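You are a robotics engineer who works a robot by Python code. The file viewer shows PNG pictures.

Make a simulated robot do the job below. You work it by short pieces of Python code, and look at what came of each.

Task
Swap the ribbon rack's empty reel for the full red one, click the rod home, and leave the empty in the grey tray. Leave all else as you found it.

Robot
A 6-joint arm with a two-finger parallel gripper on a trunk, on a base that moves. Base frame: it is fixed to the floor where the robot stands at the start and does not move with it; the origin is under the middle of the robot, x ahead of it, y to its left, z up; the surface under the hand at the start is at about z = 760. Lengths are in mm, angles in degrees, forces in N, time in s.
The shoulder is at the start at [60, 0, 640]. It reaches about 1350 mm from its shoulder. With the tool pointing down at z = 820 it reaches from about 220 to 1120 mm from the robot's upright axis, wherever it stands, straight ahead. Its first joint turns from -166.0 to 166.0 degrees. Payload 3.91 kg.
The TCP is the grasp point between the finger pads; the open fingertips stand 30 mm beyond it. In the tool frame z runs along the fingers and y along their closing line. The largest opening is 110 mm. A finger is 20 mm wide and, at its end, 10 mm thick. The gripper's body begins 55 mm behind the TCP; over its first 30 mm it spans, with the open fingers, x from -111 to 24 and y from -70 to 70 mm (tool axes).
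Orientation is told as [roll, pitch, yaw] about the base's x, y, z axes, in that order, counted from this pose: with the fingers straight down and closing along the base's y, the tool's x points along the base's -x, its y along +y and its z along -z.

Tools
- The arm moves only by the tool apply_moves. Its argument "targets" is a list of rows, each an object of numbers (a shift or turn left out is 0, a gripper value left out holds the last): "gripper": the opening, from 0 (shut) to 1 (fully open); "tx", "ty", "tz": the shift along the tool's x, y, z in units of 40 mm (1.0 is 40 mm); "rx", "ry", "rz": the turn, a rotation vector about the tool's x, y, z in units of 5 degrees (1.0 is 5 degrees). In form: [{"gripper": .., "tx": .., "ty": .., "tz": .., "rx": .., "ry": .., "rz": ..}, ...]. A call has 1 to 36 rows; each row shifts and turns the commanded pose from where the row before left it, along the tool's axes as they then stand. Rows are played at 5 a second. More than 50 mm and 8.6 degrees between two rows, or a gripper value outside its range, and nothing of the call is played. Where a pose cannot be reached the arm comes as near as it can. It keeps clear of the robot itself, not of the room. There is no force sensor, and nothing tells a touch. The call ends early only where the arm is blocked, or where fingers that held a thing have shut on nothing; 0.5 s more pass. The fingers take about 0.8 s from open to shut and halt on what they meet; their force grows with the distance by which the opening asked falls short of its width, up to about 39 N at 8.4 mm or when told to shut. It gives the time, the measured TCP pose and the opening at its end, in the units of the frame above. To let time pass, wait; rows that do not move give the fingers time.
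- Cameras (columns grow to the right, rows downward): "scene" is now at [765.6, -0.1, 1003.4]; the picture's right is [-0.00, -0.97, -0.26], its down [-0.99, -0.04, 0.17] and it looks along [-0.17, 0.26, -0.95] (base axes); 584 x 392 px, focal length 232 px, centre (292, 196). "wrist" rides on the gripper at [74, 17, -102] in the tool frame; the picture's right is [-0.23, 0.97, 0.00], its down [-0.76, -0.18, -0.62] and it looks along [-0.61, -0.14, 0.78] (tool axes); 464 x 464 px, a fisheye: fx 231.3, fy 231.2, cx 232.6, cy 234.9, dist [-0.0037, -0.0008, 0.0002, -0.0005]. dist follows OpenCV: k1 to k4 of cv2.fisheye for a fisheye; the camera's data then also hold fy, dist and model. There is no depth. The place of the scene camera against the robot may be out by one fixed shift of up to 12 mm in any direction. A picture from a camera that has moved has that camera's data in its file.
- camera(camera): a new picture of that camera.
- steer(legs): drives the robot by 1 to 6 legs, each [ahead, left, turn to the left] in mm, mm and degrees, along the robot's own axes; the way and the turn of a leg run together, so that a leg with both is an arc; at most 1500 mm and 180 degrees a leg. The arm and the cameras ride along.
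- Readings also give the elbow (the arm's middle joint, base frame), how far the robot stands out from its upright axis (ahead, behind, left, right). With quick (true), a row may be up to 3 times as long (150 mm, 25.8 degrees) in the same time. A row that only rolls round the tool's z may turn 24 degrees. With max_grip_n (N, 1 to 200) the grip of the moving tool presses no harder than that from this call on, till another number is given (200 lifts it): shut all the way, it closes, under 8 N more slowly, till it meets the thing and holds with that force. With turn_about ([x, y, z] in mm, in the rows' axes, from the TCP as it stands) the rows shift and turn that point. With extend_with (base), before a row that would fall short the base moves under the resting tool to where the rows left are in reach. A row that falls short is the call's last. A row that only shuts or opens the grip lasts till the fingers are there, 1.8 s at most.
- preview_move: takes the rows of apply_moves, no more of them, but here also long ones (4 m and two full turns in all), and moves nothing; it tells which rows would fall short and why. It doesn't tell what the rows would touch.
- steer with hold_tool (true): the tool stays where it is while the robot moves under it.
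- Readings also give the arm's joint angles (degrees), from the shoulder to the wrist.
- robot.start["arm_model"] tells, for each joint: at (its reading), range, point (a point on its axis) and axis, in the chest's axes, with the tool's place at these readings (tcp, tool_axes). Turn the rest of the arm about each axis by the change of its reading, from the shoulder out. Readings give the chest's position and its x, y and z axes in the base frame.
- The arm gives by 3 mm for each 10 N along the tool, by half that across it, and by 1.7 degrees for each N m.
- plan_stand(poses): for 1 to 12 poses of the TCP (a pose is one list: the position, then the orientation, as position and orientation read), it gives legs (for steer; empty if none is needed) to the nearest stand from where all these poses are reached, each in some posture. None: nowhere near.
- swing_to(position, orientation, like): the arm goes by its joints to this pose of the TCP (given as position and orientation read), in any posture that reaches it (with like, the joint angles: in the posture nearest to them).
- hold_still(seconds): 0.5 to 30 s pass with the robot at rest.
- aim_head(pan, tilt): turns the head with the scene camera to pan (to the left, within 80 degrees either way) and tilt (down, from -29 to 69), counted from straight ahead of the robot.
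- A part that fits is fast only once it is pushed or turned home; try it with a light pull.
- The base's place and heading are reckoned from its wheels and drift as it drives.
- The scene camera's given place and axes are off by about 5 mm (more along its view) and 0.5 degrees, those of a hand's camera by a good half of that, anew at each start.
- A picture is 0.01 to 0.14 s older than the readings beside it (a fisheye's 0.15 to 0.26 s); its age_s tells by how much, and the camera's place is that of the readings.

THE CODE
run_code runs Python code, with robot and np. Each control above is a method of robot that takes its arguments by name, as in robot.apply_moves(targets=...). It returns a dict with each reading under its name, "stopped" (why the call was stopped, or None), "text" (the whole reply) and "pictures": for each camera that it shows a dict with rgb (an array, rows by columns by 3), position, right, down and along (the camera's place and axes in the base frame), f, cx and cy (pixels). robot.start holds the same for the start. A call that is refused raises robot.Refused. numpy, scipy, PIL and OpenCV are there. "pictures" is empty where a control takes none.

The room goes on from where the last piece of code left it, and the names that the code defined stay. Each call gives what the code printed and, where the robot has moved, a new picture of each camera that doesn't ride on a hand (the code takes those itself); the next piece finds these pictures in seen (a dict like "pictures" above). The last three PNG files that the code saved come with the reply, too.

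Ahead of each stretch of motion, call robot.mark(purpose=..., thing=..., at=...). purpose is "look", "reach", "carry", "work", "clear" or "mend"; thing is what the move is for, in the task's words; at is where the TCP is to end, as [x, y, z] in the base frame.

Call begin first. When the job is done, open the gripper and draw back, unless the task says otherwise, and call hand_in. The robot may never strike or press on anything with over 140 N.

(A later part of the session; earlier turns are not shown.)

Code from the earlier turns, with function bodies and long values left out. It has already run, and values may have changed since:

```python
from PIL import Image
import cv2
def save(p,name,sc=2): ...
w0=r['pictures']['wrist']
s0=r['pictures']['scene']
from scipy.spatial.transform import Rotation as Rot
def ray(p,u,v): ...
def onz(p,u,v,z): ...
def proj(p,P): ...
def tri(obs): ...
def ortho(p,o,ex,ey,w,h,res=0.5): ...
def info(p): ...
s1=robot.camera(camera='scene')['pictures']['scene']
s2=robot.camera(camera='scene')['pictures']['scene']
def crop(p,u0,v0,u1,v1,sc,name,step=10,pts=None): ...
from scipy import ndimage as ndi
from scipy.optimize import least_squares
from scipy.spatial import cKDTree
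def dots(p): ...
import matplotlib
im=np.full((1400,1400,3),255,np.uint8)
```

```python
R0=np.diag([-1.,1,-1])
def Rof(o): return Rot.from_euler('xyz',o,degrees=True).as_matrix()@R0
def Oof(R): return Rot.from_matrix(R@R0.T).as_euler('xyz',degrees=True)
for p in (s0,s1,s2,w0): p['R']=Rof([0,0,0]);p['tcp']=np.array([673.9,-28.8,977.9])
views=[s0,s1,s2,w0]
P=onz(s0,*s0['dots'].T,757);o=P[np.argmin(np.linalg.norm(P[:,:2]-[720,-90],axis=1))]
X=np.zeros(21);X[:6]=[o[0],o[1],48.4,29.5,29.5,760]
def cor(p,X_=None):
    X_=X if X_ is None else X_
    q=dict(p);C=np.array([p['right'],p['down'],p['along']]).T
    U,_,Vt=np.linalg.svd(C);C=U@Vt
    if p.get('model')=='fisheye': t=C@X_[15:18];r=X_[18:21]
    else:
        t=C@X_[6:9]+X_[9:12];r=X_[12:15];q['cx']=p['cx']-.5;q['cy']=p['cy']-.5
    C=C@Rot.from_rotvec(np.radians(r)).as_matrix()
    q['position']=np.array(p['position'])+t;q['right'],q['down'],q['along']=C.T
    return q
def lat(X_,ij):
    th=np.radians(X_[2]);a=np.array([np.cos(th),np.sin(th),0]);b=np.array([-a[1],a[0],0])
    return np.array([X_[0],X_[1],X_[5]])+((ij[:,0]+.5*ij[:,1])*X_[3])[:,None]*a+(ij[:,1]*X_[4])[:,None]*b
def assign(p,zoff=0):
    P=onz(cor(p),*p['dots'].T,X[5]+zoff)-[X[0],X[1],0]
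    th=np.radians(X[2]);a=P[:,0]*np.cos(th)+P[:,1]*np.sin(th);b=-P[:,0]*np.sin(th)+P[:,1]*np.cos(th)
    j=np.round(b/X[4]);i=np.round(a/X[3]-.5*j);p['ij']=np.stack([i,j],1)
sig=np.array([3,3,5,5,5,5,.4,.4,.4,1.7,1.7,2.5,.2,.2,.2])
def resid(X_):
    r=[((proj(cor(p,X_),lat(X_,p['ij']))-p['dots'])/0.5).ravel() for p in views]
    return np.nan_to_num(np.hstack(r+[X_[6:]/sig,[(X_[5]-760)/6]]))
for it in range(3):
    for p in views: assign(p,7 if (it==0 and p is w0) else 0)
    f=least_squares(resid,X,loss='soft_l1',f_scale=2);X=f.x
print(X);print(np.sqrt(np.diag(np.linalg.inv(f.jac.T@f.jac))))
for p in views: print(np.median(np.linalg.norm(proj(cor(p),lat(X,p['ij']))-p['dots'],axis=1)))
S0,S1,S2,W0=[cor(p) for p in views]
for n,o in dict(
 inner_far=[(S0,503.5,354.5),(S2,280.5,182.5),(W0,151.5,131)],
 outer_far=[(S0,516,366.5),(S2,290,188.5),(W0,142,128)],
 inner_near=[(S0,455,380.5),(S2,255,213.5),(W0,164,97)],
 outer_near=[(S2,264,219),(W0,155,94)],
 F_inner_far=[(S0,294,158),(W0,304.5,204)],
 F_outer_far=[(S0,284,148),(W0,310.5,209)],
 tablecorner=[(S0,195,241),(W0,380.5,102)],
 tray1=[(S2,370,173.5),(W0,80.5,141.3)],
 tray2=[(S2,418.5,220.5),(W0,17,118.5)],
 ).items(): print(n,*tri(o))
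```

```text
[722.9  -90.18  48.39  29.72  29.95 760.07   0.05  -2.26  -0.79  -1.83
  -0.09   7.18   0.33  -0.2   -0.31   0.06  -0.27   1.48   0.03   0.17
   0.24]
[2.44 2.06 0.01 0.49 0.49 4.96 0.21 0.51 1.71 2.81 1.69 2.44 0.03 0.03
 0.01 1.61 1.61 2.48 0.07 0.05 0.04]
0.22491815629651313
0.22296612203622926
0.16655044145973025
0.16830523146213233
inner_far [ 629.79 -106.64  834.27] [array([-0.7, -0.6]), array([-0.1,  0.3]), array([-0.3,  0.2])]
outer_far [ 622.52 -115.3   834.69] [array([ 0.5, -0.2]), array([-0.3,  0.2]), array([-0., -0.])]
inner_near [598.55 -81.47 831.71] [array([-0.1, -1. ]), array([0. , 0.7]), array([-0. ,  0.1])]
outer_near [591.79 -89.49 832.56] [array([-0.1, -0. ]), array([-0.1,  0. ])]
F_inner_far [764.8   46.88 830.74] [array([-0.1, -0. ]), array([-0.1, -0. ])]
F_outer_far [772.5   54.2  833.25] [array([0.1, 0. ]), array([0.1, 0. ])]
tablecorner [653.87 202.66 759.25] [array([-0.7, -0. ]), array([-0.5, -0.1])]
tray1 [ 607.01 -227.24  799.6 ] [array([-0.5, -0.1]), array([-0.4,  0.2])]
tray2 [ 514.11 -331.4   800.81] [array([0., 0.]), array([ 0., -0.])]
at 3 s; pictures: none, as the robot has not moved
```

```python
def axv(deg): t=np.radians(deg);return np.array([np.cos(t),np.sin(t),0])
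Z=np.array([0,0,1.])
def circ(c,a,r,n=72,t0=0,t1=360):
    a=np.array(a,float);b=np.cross(Z,a);b/=np.linalg.norm(b);z=np.cross(a,b);t=np.radians(np.linspace(t0,t1,n))
    return np.array(c)+r*(np.cos(t)[:,None]*z+np.sin(t)[:,None]*b)
def cdist(p,pts,c,a,r):
    q=proj(p,circ(c,a,r,1441));q=q[np.isfinite(q).all(1)]
    return cKDTree(q).query(np.array(pts,float))[0]
def fitc(obs,c0,ang,r0,freeang=False):
    f=least_squares(lambda x:np.hstack([cdist(p,pts,x[:3],axv(x[4] if freeang else ang),x[3]) for p,pts in obs]),[*c0,r0,ang],diff_step=1e-4,x_scale=1)
    return f.x,np.sqrt(np.mean(f.fun**2))
A_=axv(48.4);B_=np.cross(Z,A_);O_=np.array([614.2,-94.0,0])
def rk(P): P=np.array(P)-O_;return np.stack([P@A_,P@B_,P[...,2]],-1)
def wr(a,b,z): return O_+a*A_+b*B_+z*Z
# empty reel flanges
x,e=fitc([(S0,[(315,256),(330,246),(350,226),(365,209),(371,199)]),(S2,[(75.5,130),(81,111),(96,84),(116,59),(131,48)]),(W0,[(284,147),(279,160),(271,174)])],wr(143,0,803),48.4,33);print(rk(x[:3]),x[3],e)
x,e=fitc([(S0,[(338,277.5),(355,269),(372,254),(387,236),(394,222)]),(S2,[(118,154),(128,132),(144,107),(160,86),(169,76)]),(W0,[(265.5,136),(260,149),(251,166),(241,177.5)])],wr(115,0,803),48.4,33);print(rk(x[:3]),x[3],e)
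# blue
x,e=fitc([(S0,[(414,346),(430,342),(450,329),(462,311),(466.5,295)]),(S2,[(209,200),(222,191),(238,171),(248,153),(250.5,140)]),(W0,[(207.5,101),(199,116),(190,136),(182.5,152)])],wr(40,0,803),48.4,33);print(rk(x[:3]),x[3],e)
x,e=fitc([(S0,[(445,370.5),(465,365),(482,351),(491,335),(492.5,320)]),(S2,[(235,212),(248,204),(261,187),(270,168),(272,158)]),(W0,[(187,92),(178,104),(169,123),(163.5,143)])],wr(14,0,803),48.4,33);print(rk(x[:3]),x[3],e)
crop(s2,290,0,440,110,7,'a.png')
pts=np.vstack([circ(wr(-22,0,812),A_,15,40),circ(wr(-40,0,812),A_,15,40)])
crop(W0,110,70,210,150,10,'b.png',pts=pts)
crop(S2,230,160,320,230,10,'c.png',pts=pts)
```

```text
[138.59   0.64 807.85] 36.5486145972566 0.3769403028039385
[114.34  -0.4  811.36] 34.9739009604885 0.47500308357687415
[ 42.46  -0.05 810.31] 35.75141004283911 0.46169573710011325
[ 17.94   0.12 810.57] 35.48253613368525 0.30334825868596105
at 3 s; pictures: a.png, b.png, c.png
```

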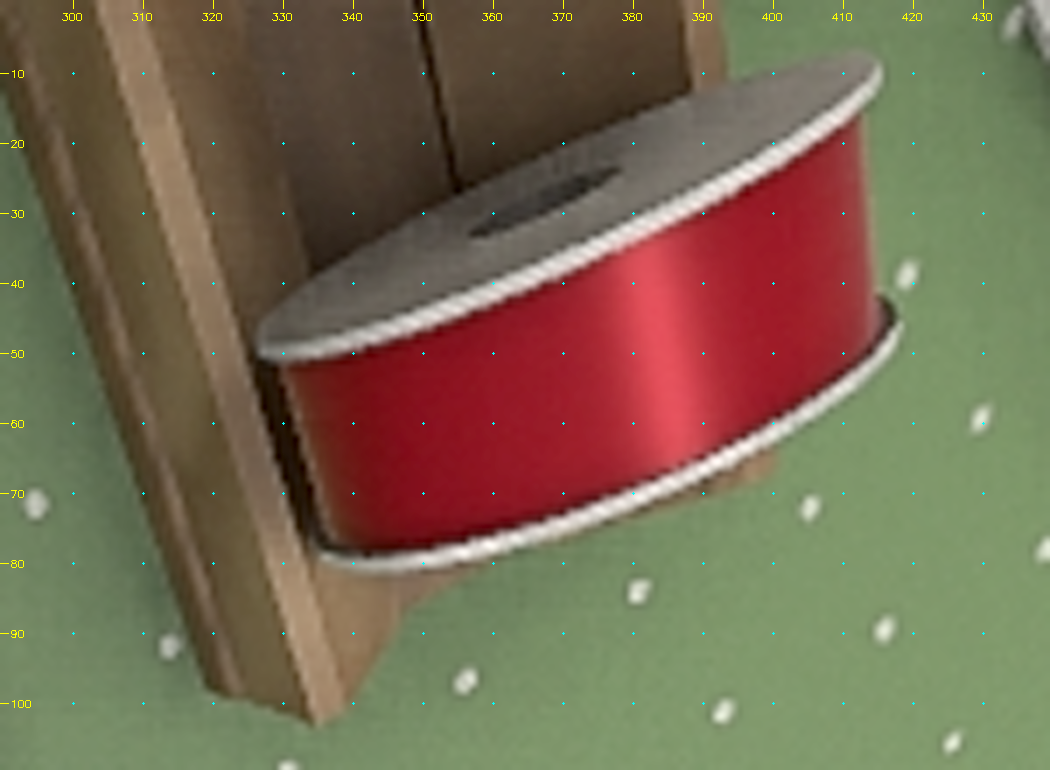

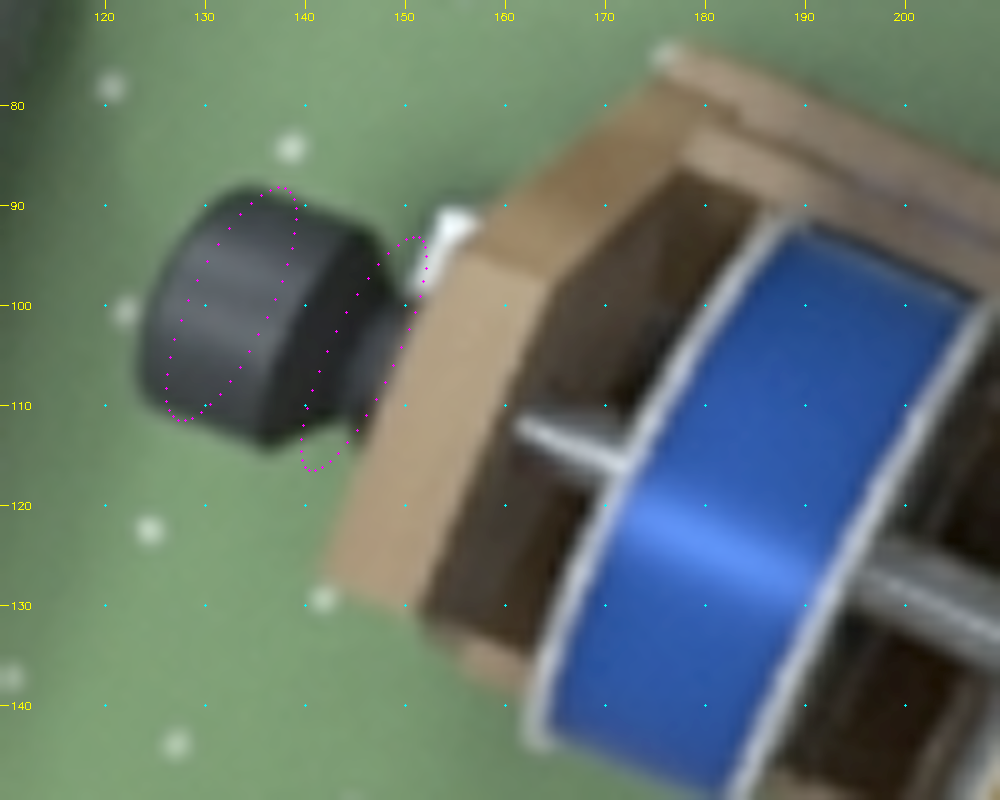

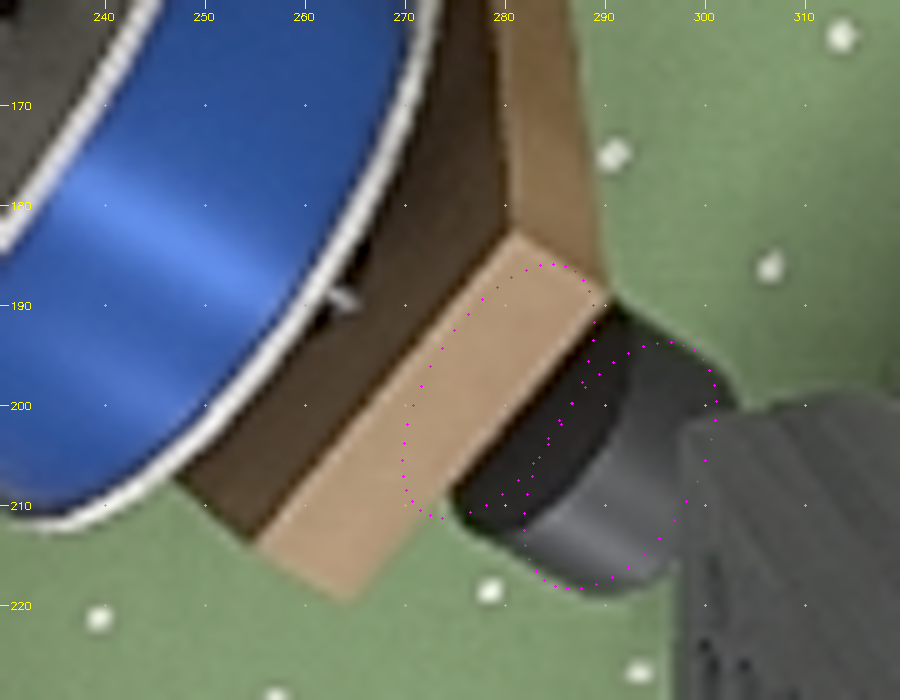

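```python
x,e=fitc([(S1,[(161,357),(171,359),(190,353.5),(210,342),(228,328),(237,316)]),(S2,[(328,50),(345,46.5),(370,37),(395,24.5),(410,15),(414.5,10)])],[745,-195,802],22,35.5,True);print(x,e);xr1=x
x,e=fitc([(S1,[(171,386),(182,388),(200,383),(220,370),(237,353),(245,340)]),(S2,[(335,78.5),(345,80),(365,76),(390,66.5),(410,54),(418,45.5)])],[722,-205,802],22,35.5,True);print(x,e);xr2=x
print('hole',tri([(S1,200.5,328.3),(S2,367.5,28.3)]))
print('stand',tri([(S0,498.5,101.5),(S1,110.3,252.5)]),tri([(S2,319,98),(W0,141.5,169.5)]))
print('tray',rk(onz(W0,np.array([101.5,80.5,17,55,97,84]),np.array([62,141.3,118.5,50.5,80,130]),800)))
print('sheet base',onz(S1,131,133,760),onz(S1,331,350,760),tri([(S1,331,350),(S2,485.5,108.5),(W0,38.5,201.5)]))
# sheet plane: top corner lies square to the base edge
p1=onz(S1,131,133,760);p2=onz(S1,331,350,760);e1=(p2-p1)/np.linalg.norm(p2-p1)
d=ray(S1,543,286);t=((p2-S1['position'])@e1)/(d@e1);p3=S1['position']+t*d
print(rk(np.array([p1,p2,p3])),'red',rk((xr1[:3]+xr2[:3])/2))
from scipy.spatial.transform import Slerp
cmd=dict(p=np.array([673.9,-28.8,977.9]),R=Rof([0,0,0]),g=1.0)
def RT(yaw,tilt=0): return Rof([0,-tilt,yaw])   # tilt>0: fingers lean toward the yaw direction
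def rows_of(poses):
    p,R=cmd['p'],cmd['R'];out=[]
    for q,Q,g in poses:
        t=R.T@(q-p)/40;r=np.degrees(Rot.from_matrix(R.T@Q).as_rotvec())/5
        d=dict(tx=t[0],ty=t[1],tz=t[2],rx=r[0],ry=r[1],rz=r[2])
        if g is not None: d['gripper']=g
        out.append({k:float(v) for k,v in d.items()});p,R=q,Q
    return out
def path(wps,v=30,w=7,blend=0.0,n=None):
    # wps: (pos,R,gripper or None); corners rounded, eased ends
    P=[cmd['p']]+[np.array(a[0],float) for a in wps];Rs=[cmd['R']]+[a[1] for a in wps];G=[cmd['g']]
    for a in wps: G.append(G[-1] if a[2] is None else a[2])
    T=[0]
    for i in range(1,len(P)):
        T.append(T[-1]+max(np.linalg.norm(P[i]-P[i-1])/v,np.degrees(Rot.from_matrix(Rs[i-1].T@Rs[i]).magnitude())/w,1e-3))
    T=np.array(T);P=np.array(P);sl=Slerp(T,Rot.from_matrix(Rs))
    n=n or int(np.ceil(T[-1]+1.4))
    wt=np.ones(n)
    if n>=3: wt[0]=wt[-1]=.5
    if n>=6: wt[1]=wt[-2]=.85
    s=np.cumsum(wt)/wt.sum()*T[-1];s[-1]=T[-1];out=[]
    for t in s:
        h=min(blend,t,T[-1]-t);tt=np.linspace(t-h,t+h,11)
        q=np.array([np.interp(tt,T,P[:,k]).mean() for k in range(3)])
        out.append((q,sl(min(t,T[-1])).as_matrix(),float(np.interp(t,T,G)) if max(G)!=min(G) else None))
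    return out
def play(poses,**kw):
    global last
    for i in range(0,len(poses),36):
        ch=poses[i:i+36];last=robot.apply_moves(targets=rows_of(ch),**kw)
        cmd['p'],cmd['R']=ch[-1][0],ch[-1][1]
        for c in ch:
            if c[2] is not None: cmd['g']=c[2]
        if last['stopped']: print('STOPPED',last['text']);break
    print('t',last['t'],'pos',last['position'],'rack',rk(last['position']),'err',np.array(last['position'])-cmd['p'],'ori',last['orientation'],'gap',last['finger_gap'])
    return last
def snap():
    out=[]
    for c in ('scene','wrist'):
        r=robot.camera(camera=c);p=r['pictures'][c];p['tcp']=np.array(last['position']);p['R']=Rof(last['orientation']);out.append(p)
    return out
RK=RT(48.4,20);print(RK[:,2])
pre=wr(-36,0,811)-RK[:,2]*75
ps=path([(pre,RK,0.5)]);print(len(ps),pre)
print(robot.preview_move(targets=rows_of(ps))['text'])
```

```text
[ 747.66 -189.21  810.16   35.31   24.86] 0.29646894190103806
[ 725.95 -198.97  811.29   35.17   25.87] 0.4659766382648374
hole (array([ 748.33, -188.41,  812.64]), [array([0.1, 0. ]), array([-0.1, -0.1])])
stand (array([ 814.08, -115.4 ,  762.35]), [array([-0.5, -1.2]), array([0.4, 1.1])]) (array([ 689.39, -171.73,  762.62]), [array([0.5, 0.1]), array([ 0.3, -0.1])])
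tray [[-105.24   30.85  800.  ]
 [-103.61  -82.36  800.  ]
 [-244.85  -83.21  800.  ]
 [-189.68   32.4   800.  ]
 [-102.62    6.91  800.  ]
 [-101.64  -64.3   800.  ]]
sheet base [ 941.11 -111.85  760.  ] [ 663.37 -437.39  760.  ] (array([ 668.02, -424.09,  768.85]), [array([-1. ,  0.3]), array([ 0.2, -0.9]), array([-0.8,  0.3])])
[[ 203.69 -256.31  760.  ]
 [-224.14 -264.75  760.  ]
 [-221.13 -417.18 1024.31]] red [   6.55 -158.14  810.73]
[ 0.23  0.26 -0.94]
9 [ 573.27 -140.1   881.48]
every row is in reach
at 3 s; pictures: scene
```

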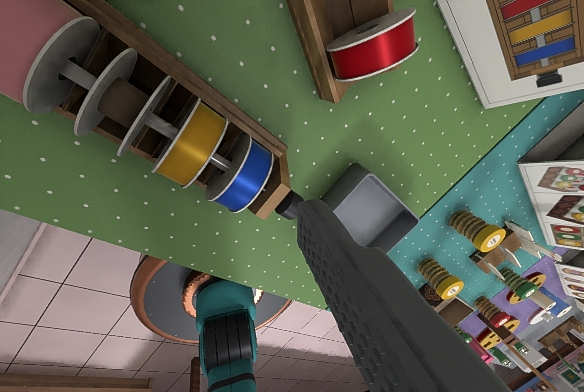

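```python
robot.mark(purpose='reach',thing='rod',at=pre.tolist())
r=robot.aim_head(pan=0,tilt=8);print(r['head pan, tilt'],r['stopped'])
r=play(ps);print(r['text'])
s3,w3=snap();info(s3);info(w3);save(s3,'a.png');save(w3,'b.png')
```

```text
[-0.1, 8.0] None
t 6.8 pos [574.3, -139.0, 881.3] rack [-60.14  -0.04 881.3 ] err [ 1.03  1.1  -0.18] ori [0.0, -19.8, 48.3] gap 54.8
t: 6.8
position: [574.3, -139.0, 881.3]
orientation: [0.0, -19.8, 48.3]
finger_gap: 54.8
joint angles: [22.3, -6.7, 0.0, 118.3, 21.0, 63.0, -79.3]
elbow: [36.5, 11.0, 1232.9]
joints allow a turn about the tool's z of: [250.0, -90.0]
robot x, y, heading: [0.4, 1.8, -0.0]
stands out: [663.0, 305.0, 305.0, 305.0]
chest position: [62.2, -1.6, 640.0]
chest axes: [[1.0, 0.0, -0.0023], [0.0, 1.0, 0.0005], [0.0023, -0.0005, 1.0]]
head pan, tilt: [0.0, 8.0]
{'position': [628.3, -77.8, 933.9], 'right': [0.746, -0.666, 0.002], 'down': [-0.651, -0.731, -0.205], 'along': [0.138, 0.152, -0.979], 'f': 232.3, 'cx': 292.0, 'cy': 196.0, 'age_s': 0.04, 'tcp': [574.3, -139.0, 881.3], 'R': [[-0.626, -0.747, 0.225], [-0.702, 0.665, 0.253], [-0.339, -0.0, -0.941]]}
{'position': [490.0, -204.3, 952.0], 'right': [-0.584, 0.808, 0.076], 'down': [0.468, 0.259, 0.845], 'along': [0.663, 0.529, -0.53], 'f': 231.3, 'cx': 232.6, 'cy': 234.9, 'fy': 231.2, 'dist': [-0.004, -0.001, 0.0, -0.0], 'model': 'fisheye', 'age_s': 0.177, 'tcp': [574.3, -139.0, 881.3], 'R': [[-0.626, -0.747, 0.225], [-0.702, 0.665, 0.253], [-0.339, -0.0, -0.941]]}
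at 7 s; pictures: scene, a.png, b.png
```

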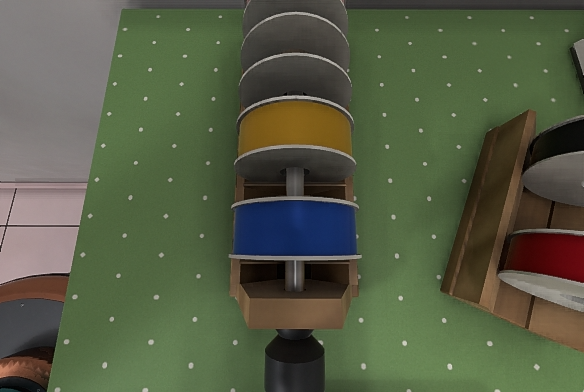

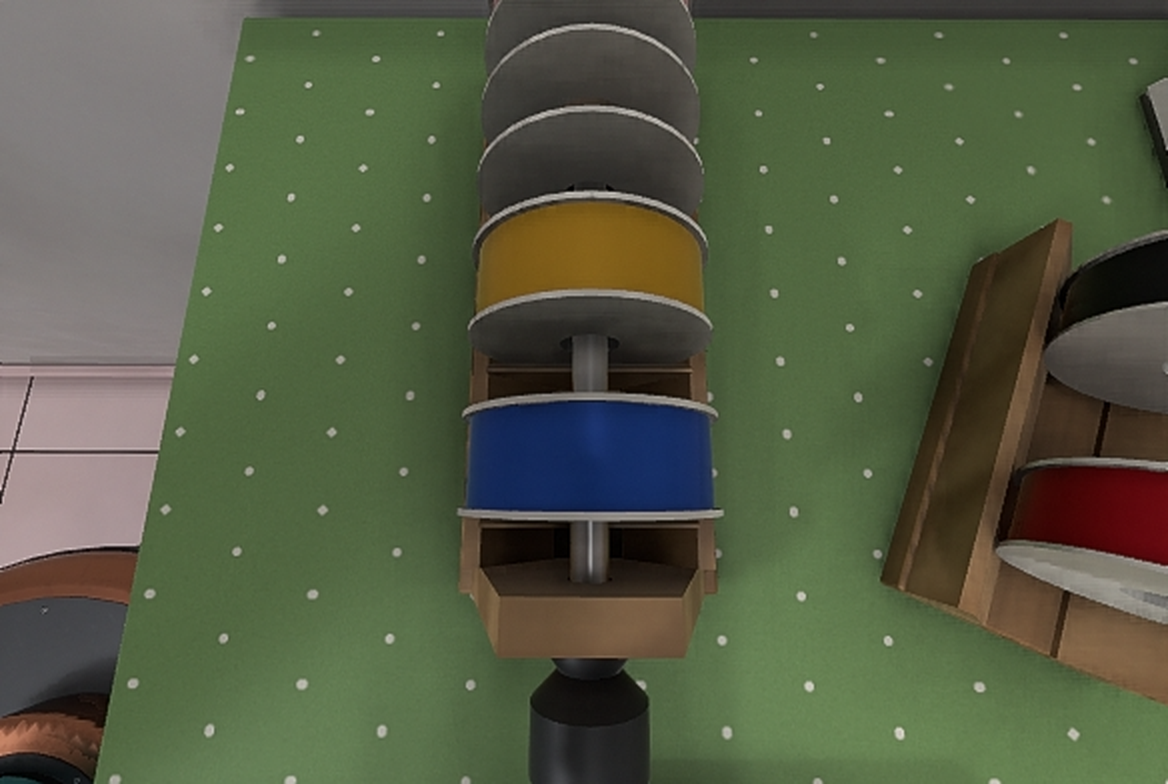

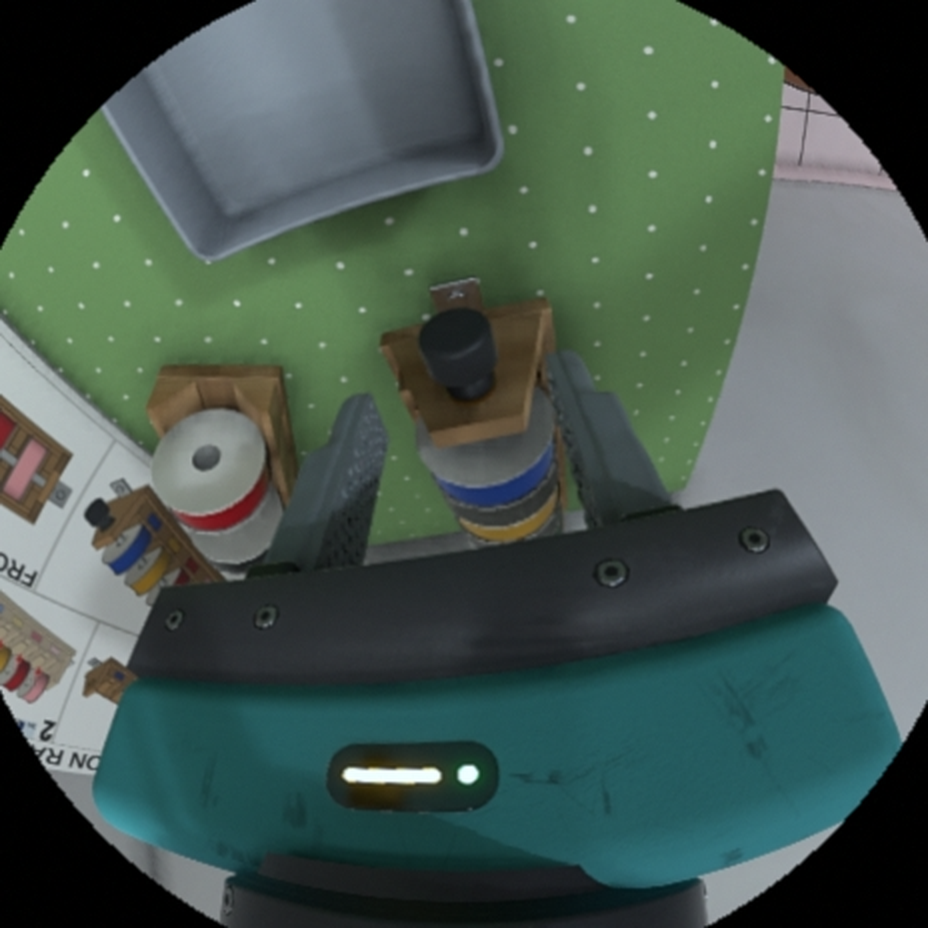

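```python
groups=[[s0,s1,s2,w0]]
for p in groups[0]: p['g']=0
D=np.zeros((1,6))
X=np.hstack([X,np.zeros(3)])
sig=np.array([3,3,5,5,5,5,.4,.4,.4,1.7,1.7,2.5,.2,.2,.2,3,3,3])
def cor(p,X_=None,D_=None):
    X_=X if X_ is None else X_;D_=D if D_ is None else D_
    q=dict(p);C=np.array([p['right'],p['down'],p['along']]).T
    U,_,Vt=np.linalg.svd(C);C=U@Vt
    if p.get('model')=='fisheye': t=C@X_[15:18];r=X_[18:21]
    else:
        t=C@X_[6:9]+X_[9:12]+p['R']@X_[21:24];r=X_[12:15];q['cx']=p['cx']-.5;q['cy']=p['cy']-.5
    C=C@Rot.from_rotvec(np.radians(r)).as_matrix();pos=np.array(p['position'])+t
    if 'g' in p:
        d=D_[p['g']];M=Rot.from_rotvec(np.radians(d[3:])).as_matrix()
        C=M@C;pos=p['tcp']+M@(pos-p['tcp'])+d[:3]
    q['position']=pos;q['right'],q['down'],q['along']=C.T
    return q
def resid(x):
    X_=x[:24];D_=x[24:].reshape(-1,6)
    r=[((proj(cor(p,X_,D_),lat(X_,p['ij']))-p['dots'])/0.4).ravel() for g in groups for p in g if len(p['dots'])]
    return np.nan_to_num(np.hstack(r+[X_[6:]/sig,[(X_[5]-760)/6],(D_/[.4,.4,.4,.1,.1,.1]).ravel()]))
def add(ps):
    global X,D
    for p in ps: p['g']=len(groups);p['dots']=dots(p)
    groups.append(ps);D=np.vstack([D,np.zeros(6)])
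    for it in range(2):
        for p in ps:
            if len(p['dots']): assign(p)
        f=least_squares(resid,np.hstack([X,D.ravel()]),loss='soft_l1',f_scale=2,max_nfev=15);X=f.x[:24];D=f.x[24:].reshape(-1,6)
        for p in ps:
            if len(p['dots']):
                k=np.linalg.norm(proj(cor(p),lat(X,p['ij']))-p['dots'],axis=1)<2;p['dots']=p['dots'][k];p['ij']=p['ij'][k]
    print('X',X);print('sd',np.sqrt(np.diag(np.linalg.inv(f.jac.T@f.jac)))[:6]);print('D',D[-3:])
    print([(len(p['dots']),round(float(np.median(np.linalg.norm(proj(cor(p),lat(X,p['ij']))-p['dots'],axis=1))),2)) for p in ps if len(p['dots'])])
add([s3,w3])
S0,S1,S2,W0,S3,W3=[cor(p) for p in (s0,s1,s2,w0,s3,w3)]
pts=np.vstack([circ(wr(-28,0,811),A_,14.5,40),circ(wr(-44,0,811),A_,14.5,40),[wr(-103,b,800) for b in range(-80,30,5)]])
crop(W3,160,60,300,230,7,'a.png',pts=pts)
crop(S3,220,180,370,392,5,'b.png',pts=pts)
```

```text
X [723.02 -91.2   48.39  29.86  30.09 758.76   0.1   -2.43  -0.3   -1.7
  -0.52   5.78   0.33  -0.21  -0.31  -0.48  -0.36   1.22   0.03   0.15
   0.24  -0.16  -0.26  -1.7 ]
sd [0.69 0.93 0.07 0.17 0.17 1.81]
D [[-0.03 -0.03  0.04  0.    0.    0.  ]
 [ 0.03  0.03 -0.04 -0.01  0.01 -0.  ]]
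[(85, 0.24), (62, 0.17)]
at 7 s; pictures: a.png, b.png
```

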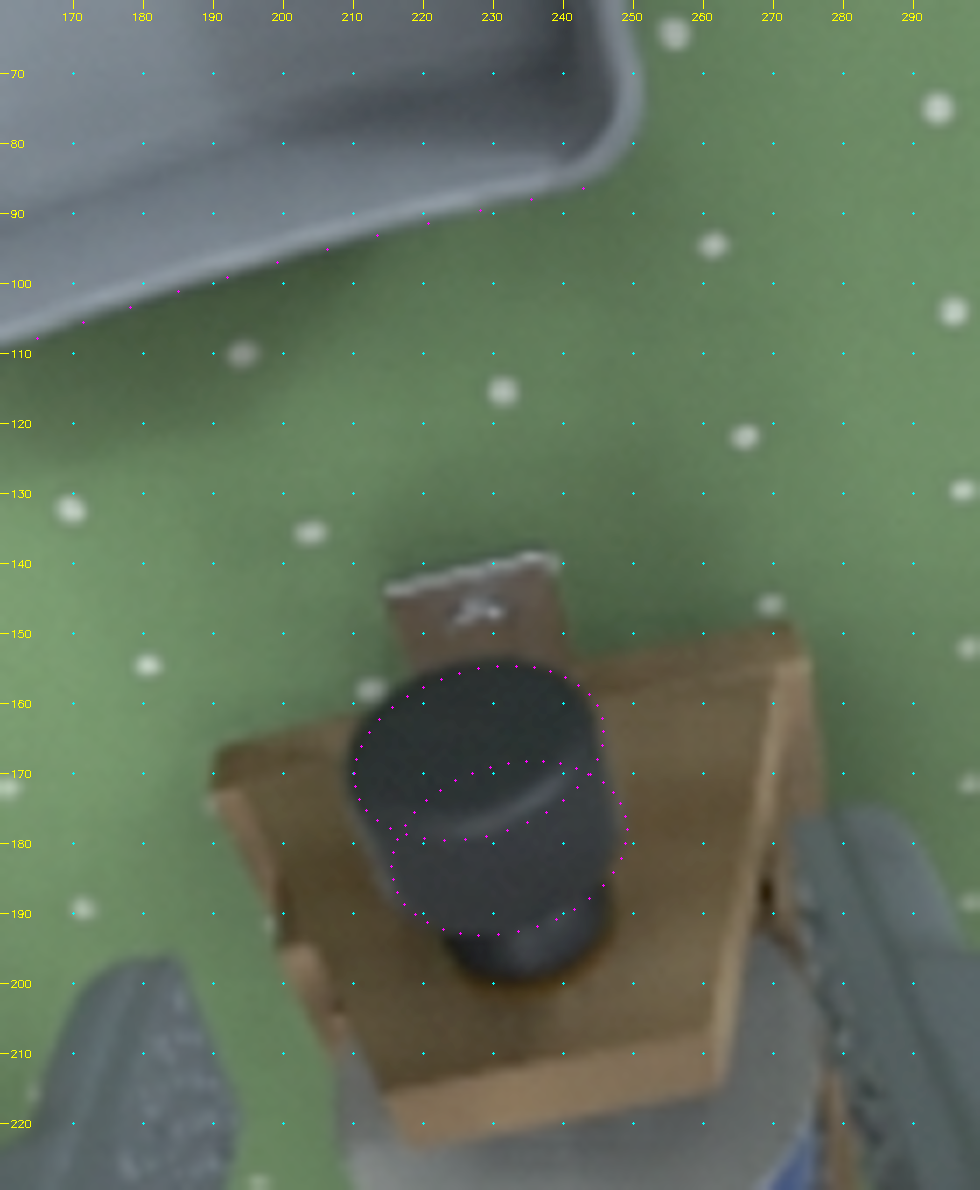

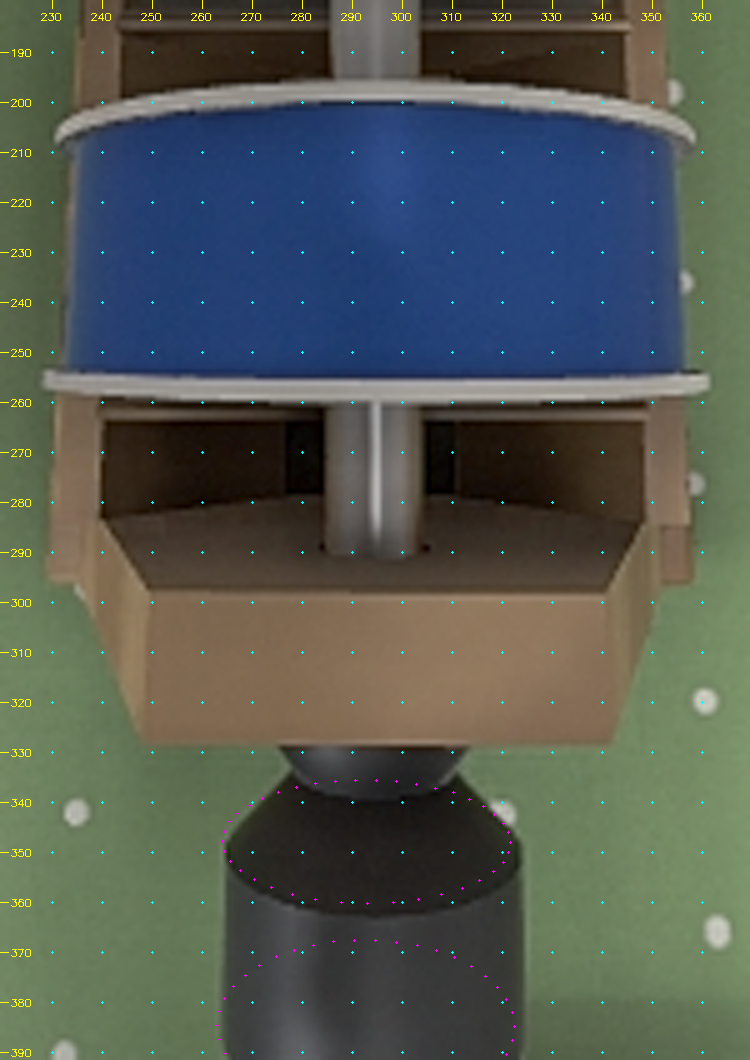

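```python
def samp(p,P,ch=None):
    uv=np.nan_to_num(proj(p,P),nan=0)
    g=p['rgb'].astype(float);g=g.mean(2) if ch is None else g[...,ch]
    return ndi.map_coordinates(g,[uv[...,1],uv[...,0]],order=3)
# tray near rim profile along a, for assumed heights
for z in (794,797,800):
    print('z',z)
    aa=np.arange(-114,-96,1.)
    print('   ',aa)
    for n,p,bs in (('S2',S2,np.arange(-70,-20,2.)),('W0',W0,np.arange(-70,-20,2.)),('W3',W3,np.arange(-70,-20,2.))):
        print(n,np.round([samp(p,np.array([wr(a,b,z) for b in bs]),2).mean() for a in aa]))
x,e=fitc([(S3,[(264.5,350),(270,357),(280,361),(294,362.7),(308,361),(318,357),(324,350)]),(S2,[(275,208),(276.5,212),(281,213.3),(287,208.5),(291.5,200),(292.5,193)]),(W0,[(136,114),(137,106),(141,97),(146,93)])],wr(-29,0,811),48.4,15);print(rk(x[:3]),x[3],e)
x,e=fitc([(W3,[(209.3,170),(212,161.5),(220,155.5),(231,153.2),(241,156.5),(245,163),(240,172.5),(225,178.5)]),(S2,[(289,219.3),(295,217.5),(302.5,199)]),(W0,[(123.5,107),(124.5,98),(129,91),(134,88.3)])],wr(-45,0,811),48.4,15);print(rk(x[:3]),x[3],e)
for n,o in dict(
 inner_far=[(S0,503.5,354.5),(S2,280.5,182.5),(W0,151.5,131),(S3,341,298.5),(W3,218.5,223.5)],
 outer_far=[(S0,516,366.5),(S2,290,188.5),(W0,142,128),(S3,342,328.5),(W3,214.5,216)],
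 inner_near=[(S0,455,380.5),(S2,255,213.5),(W0,164,97),(S3,249.5,297.5),(W3,262.5,214.5)],
 outer_near=[(S2,264,219),(W0,155,94),(S3,248,328),(W3,262,207)],
 tray1=[(S2,370,173.5),(W0,80.5,141.3),(W3,103,130)],
 ).items(): P,e=tri(o);print(n,rk(P),e)
crop(W3,40,0,270,145,5,'a.png')
```

```text
z 794
    [-114. -113. -112. -111. -110. -109. -108. -107. -106. -105. -104. -103.
 -102. -101. -100.  -99.  -98.  -97.]
S2 [126. 125. 125. 124. 128. 140. 126.  83.  58.  58.  60.  58.  56.  54.
  53.  51.  50.  48.]
W0 [133. 133. 132. 132. 131. 133. 137. 137. 121.  96.  77.  70.  67.  65.
  63.  60.  57.  54.]
W3 [ 93.  95. 100. 104. 108. 111. 114. 118. 122. 125. 131. 145. 132.  90.
  64.  59.  59.  60.]
z 797
    [-114. -113. -112. -111. -110. -109. -108. -107. -106. -105. -104. -103.
 -102. -101. -100.  -99.  -98.  -97.]
S2 [128. 127. 126. 126. 125. 125. 124. 130. 140. 119.  75.  56.  59.  60.
  58.  56.  54.  52.]
W0 [133. 133. 132. 132. 131. 130. 130. 133. 137. 133. 113.  88.  74.  68.
  66.  64.  62.  59.]
W3 [ 95.  99. 103. 107. 111. 114. 118. 123. 125. 134. 146. 125.  83.  63.
  60.  60.  61.  62.]
z 800
    [-114. -113. -112. -111. -110. -109. -108. -107. -106. -105. -104. -103.
 -102. -101. -100.  -99.  -98.  -97.]
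S2 [131. 130. 129. 128. 127. 126. 126. 125. 125. 124. 132. 140. 111.  68.
  57.  60.  59.  57.]
W0 [133. 133. 132. 131. 130. 130. 129. 129. 129. 133. 137. 128. 104.  82.
  71.  67.  65.  63.]
W3 [ 99. 103. 107. 110. 114. 118. 123. 126. 137. 146. 118.  76.  62.  61.
  61.  62.  63.  64.]
[-28.46  -0.7  812.04] 14.562052687163062 0.42121131170079334
[-45.59  -0.43 811.2 ] 14.473489613498147 0.4336151590741884
inner_far [ -0.45 -20.6  832.89] [array([-0.6, -0.7]), array([0.1, 0.2]), array([-0.5,  0.1]), array([-0.9, -0.7]), array([-0.2,  0.2])]
outer_far [-12.17 -20.83 832.91] [array([ 0.4, -0.4]), array([-0.1,  0.2]), array([-0.3, -0.5]), array([-0.3, -1.4]), array([-0.2,  0.3])]
inner_near [ -1.06  19.38 832.2 ] [array([-0. , -0.4]), array([-0.4,  0.9]), array([0.3, 0.9]), array([-0.2,  1.1]), array([-0. , -0.5])]
outer_near [-12.27  19.53 832.77] [array([-0.2,  0.6]), array([-0.2,  0.1]), array([-0.4, -1.1]), array([-0.7, -0.3])]
tray1 [-105.4   -83.49  798.98] [array([-0.7,  0.1]), array([-0.2,  0.2]), array([-0.6,  0.1])]
at 7 s; pictures: a.png
```

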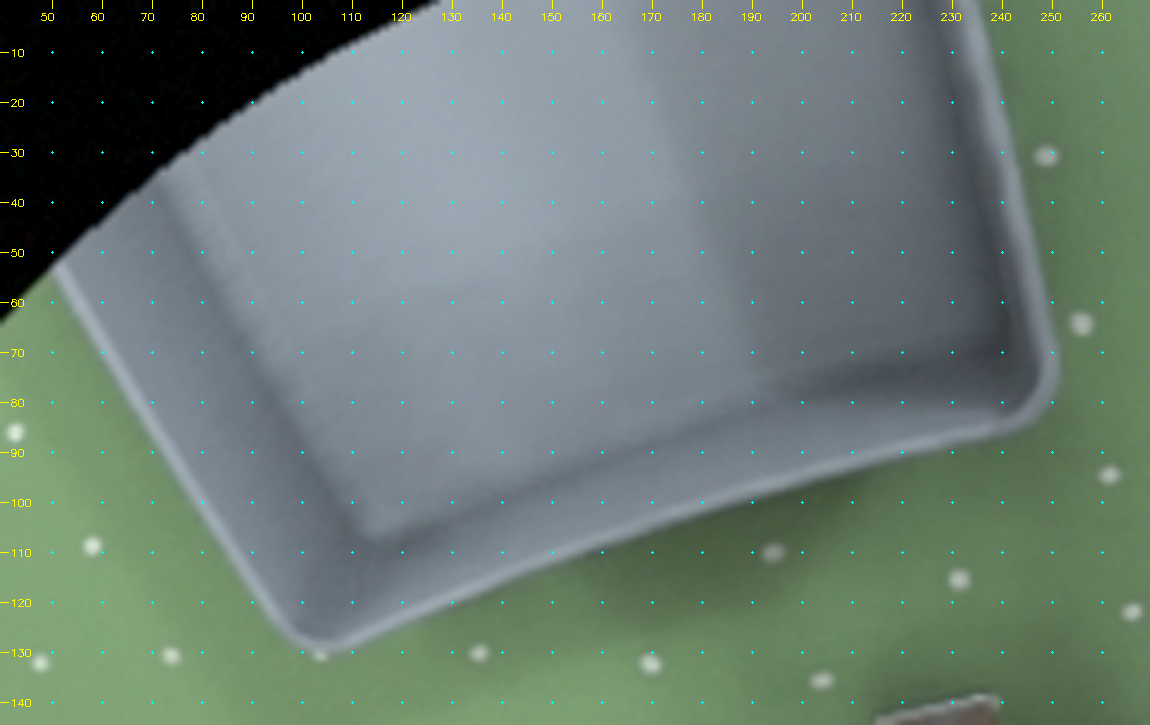

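```python
O_=O_-0.6*B_-0.3*A_
KZ=811.6
gp=wr(-37.5,0,KZ)-RK[:,2]*21
robot.mark(purpose='reach',thing='rod',at=gp.tolist())
play(path([(gp,RK,0.42)],v=18))
s4,w4=snap()
def fing(p,gap):
    pts=[(x,s*gap/2,z) for s in(-1,1) for x in (-10,10) for z in range(-10,31,2)]+[(x,s*gap/2,30) for s in(-1,1) for x in range(-10,11,2)]
    return p['tcp']+np.array(pts)@p['R'].T
add([s4,w4])
pts=np.vstack([circ(wr(-28.3,0,KZ),A_,14.6,40),circ(wr(-45.3,0,KZ),A_,14.6,40),fing(w4,last['finger_gap'])])
crop(cor(w4),150,130,330,300,6,'a.png',pts=pts)
```

```text
t 8.9 pos [584.1, -127.2, 832.7] rack [-44.51   1.07 832.7 ] err [-0.68  0.84  1.37] ori [0.1, -19.8, 48.3] gap 47.0
X [722.97 -91.52  48.39  29.78  30.   759.64   0.08  -2.48  -0.6   -1.76
  -0.67   5.99   0.32  -0.23  -0.32  -0.66  -0.23   1.71   0.02   0.1
   0.24  -0.04  -0.68  -1.43]
sd [0.62 0.86 0.06 0.12 0.13 1.71]
D [[-0.05 -0.03  0.01 -0.02  0.01  0.01]
 [ 0.1   0.13  0.17 -0.03 -0.   -0.  ]
 [-0.06 -0.1  -0.18  0.08 -0.03 -0.01]]
[(52, 0.35), (55, 0.22)]
at 9 s; pictures: scene, a.png
```

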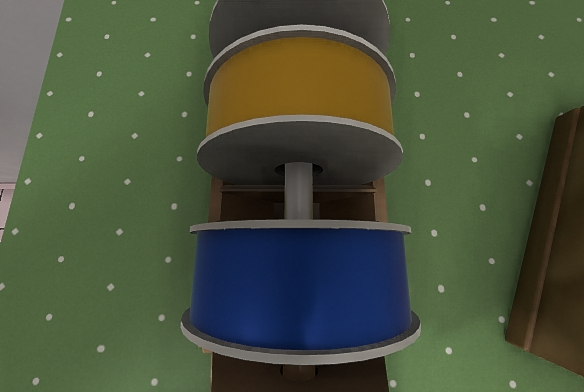

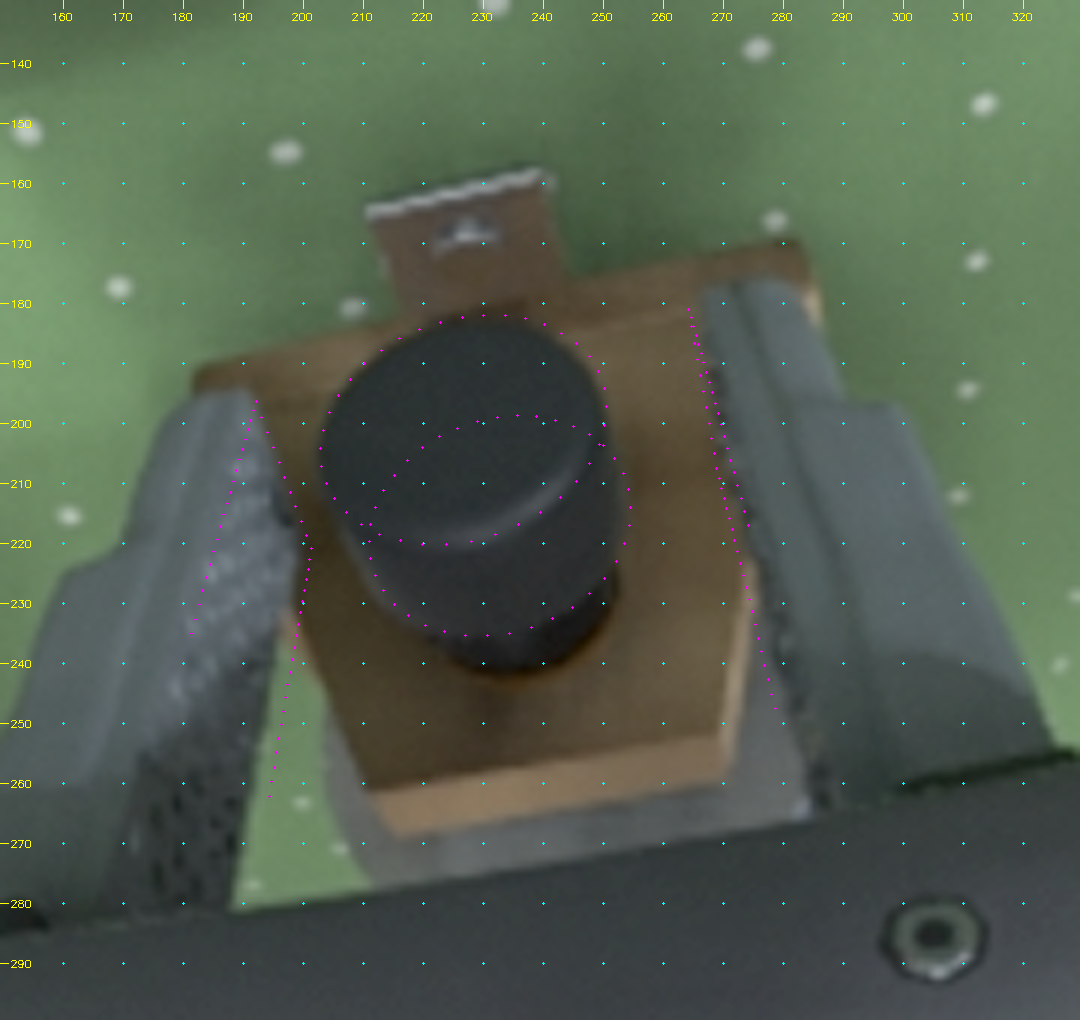

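```python
def grip(g,**kw): return play([(cmd['p'],cmd['R'],g)],**kw)
grip(0.0)
KC=wr(-37.5,0,KZ)
def rodpose(pull,lift=0,db=-0.4,pitch=None):
    # knob centre drawn back by pull and raised by lift; hand pitches with the rod
    ang=np.degrees(np.arctan2(max(lift-1,0),pull+31)) if pitch is None else pitch
    R=RT(48.4,20+ang)
    return (KC-A_*pull+Z*lift+B_*db-R[:,2]*21,R,None)
ps=[rodpose(2),rodpose(5),rodpose(9,.2),rodpose(15,.4),rodpose(24,.8),rodpose(35,1.8),rodpose(45,2.9),rodpose(51,3.5)]
robot.mark(purpose='work',thing='rod',at=rodpose(110)[0].tolist())
play(ps)
s5,w5=snap();add([s5,w5])
pts=np.vstack([circ(wr(-45.3-51,0,KZ+3.7),A_,14.6,40),[wr(-103,b,799.3) for b in range(-80,30,5)]])
crop(cor(w5),150,130,330,300,6,'a.png',pts=pts);save(s5,'b.png')
```

```text
t 9.5 pos [584.7, -129.1, 832.3] rack [-45.53  -0.64 832.3 ] err [-0.08 -1.06  0.97] ori [-0.1, -19.7, 48.1] gap 28.5
t 11.6 pos [551.7, -165.2, 834.8] rack [-94.44   0.07 834.8 ] err [0.87 1.69 0.19] ori [0.0, -21.4, 48.3] gap 28.5
X [723.05 -90.51  48.39  29.89  30.1  757.28   0.05  -2.68  -0.23  -3.16
   3.97  -5.84   0.31  -0.23  -0.32   0.2   -1.86   2.32  -0.02   0.15
   0.27  -1.59  -4.05 -11.93]
sd [0.62 0.9  0.05 0.12 0.12 1.88]
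D [[ 0.1  -0.05  0.14 -0.01 -0.    0.03]
 [ 0.   -0.23 -0.37  0.1  -0.02  0.02]
 [-0.09  0.35 -0.02  0.01 -0.   -0.04]]
[(62, 0.46), (35, 1.16)]
at 12 s; pictures: scene, a.png, b.png
```

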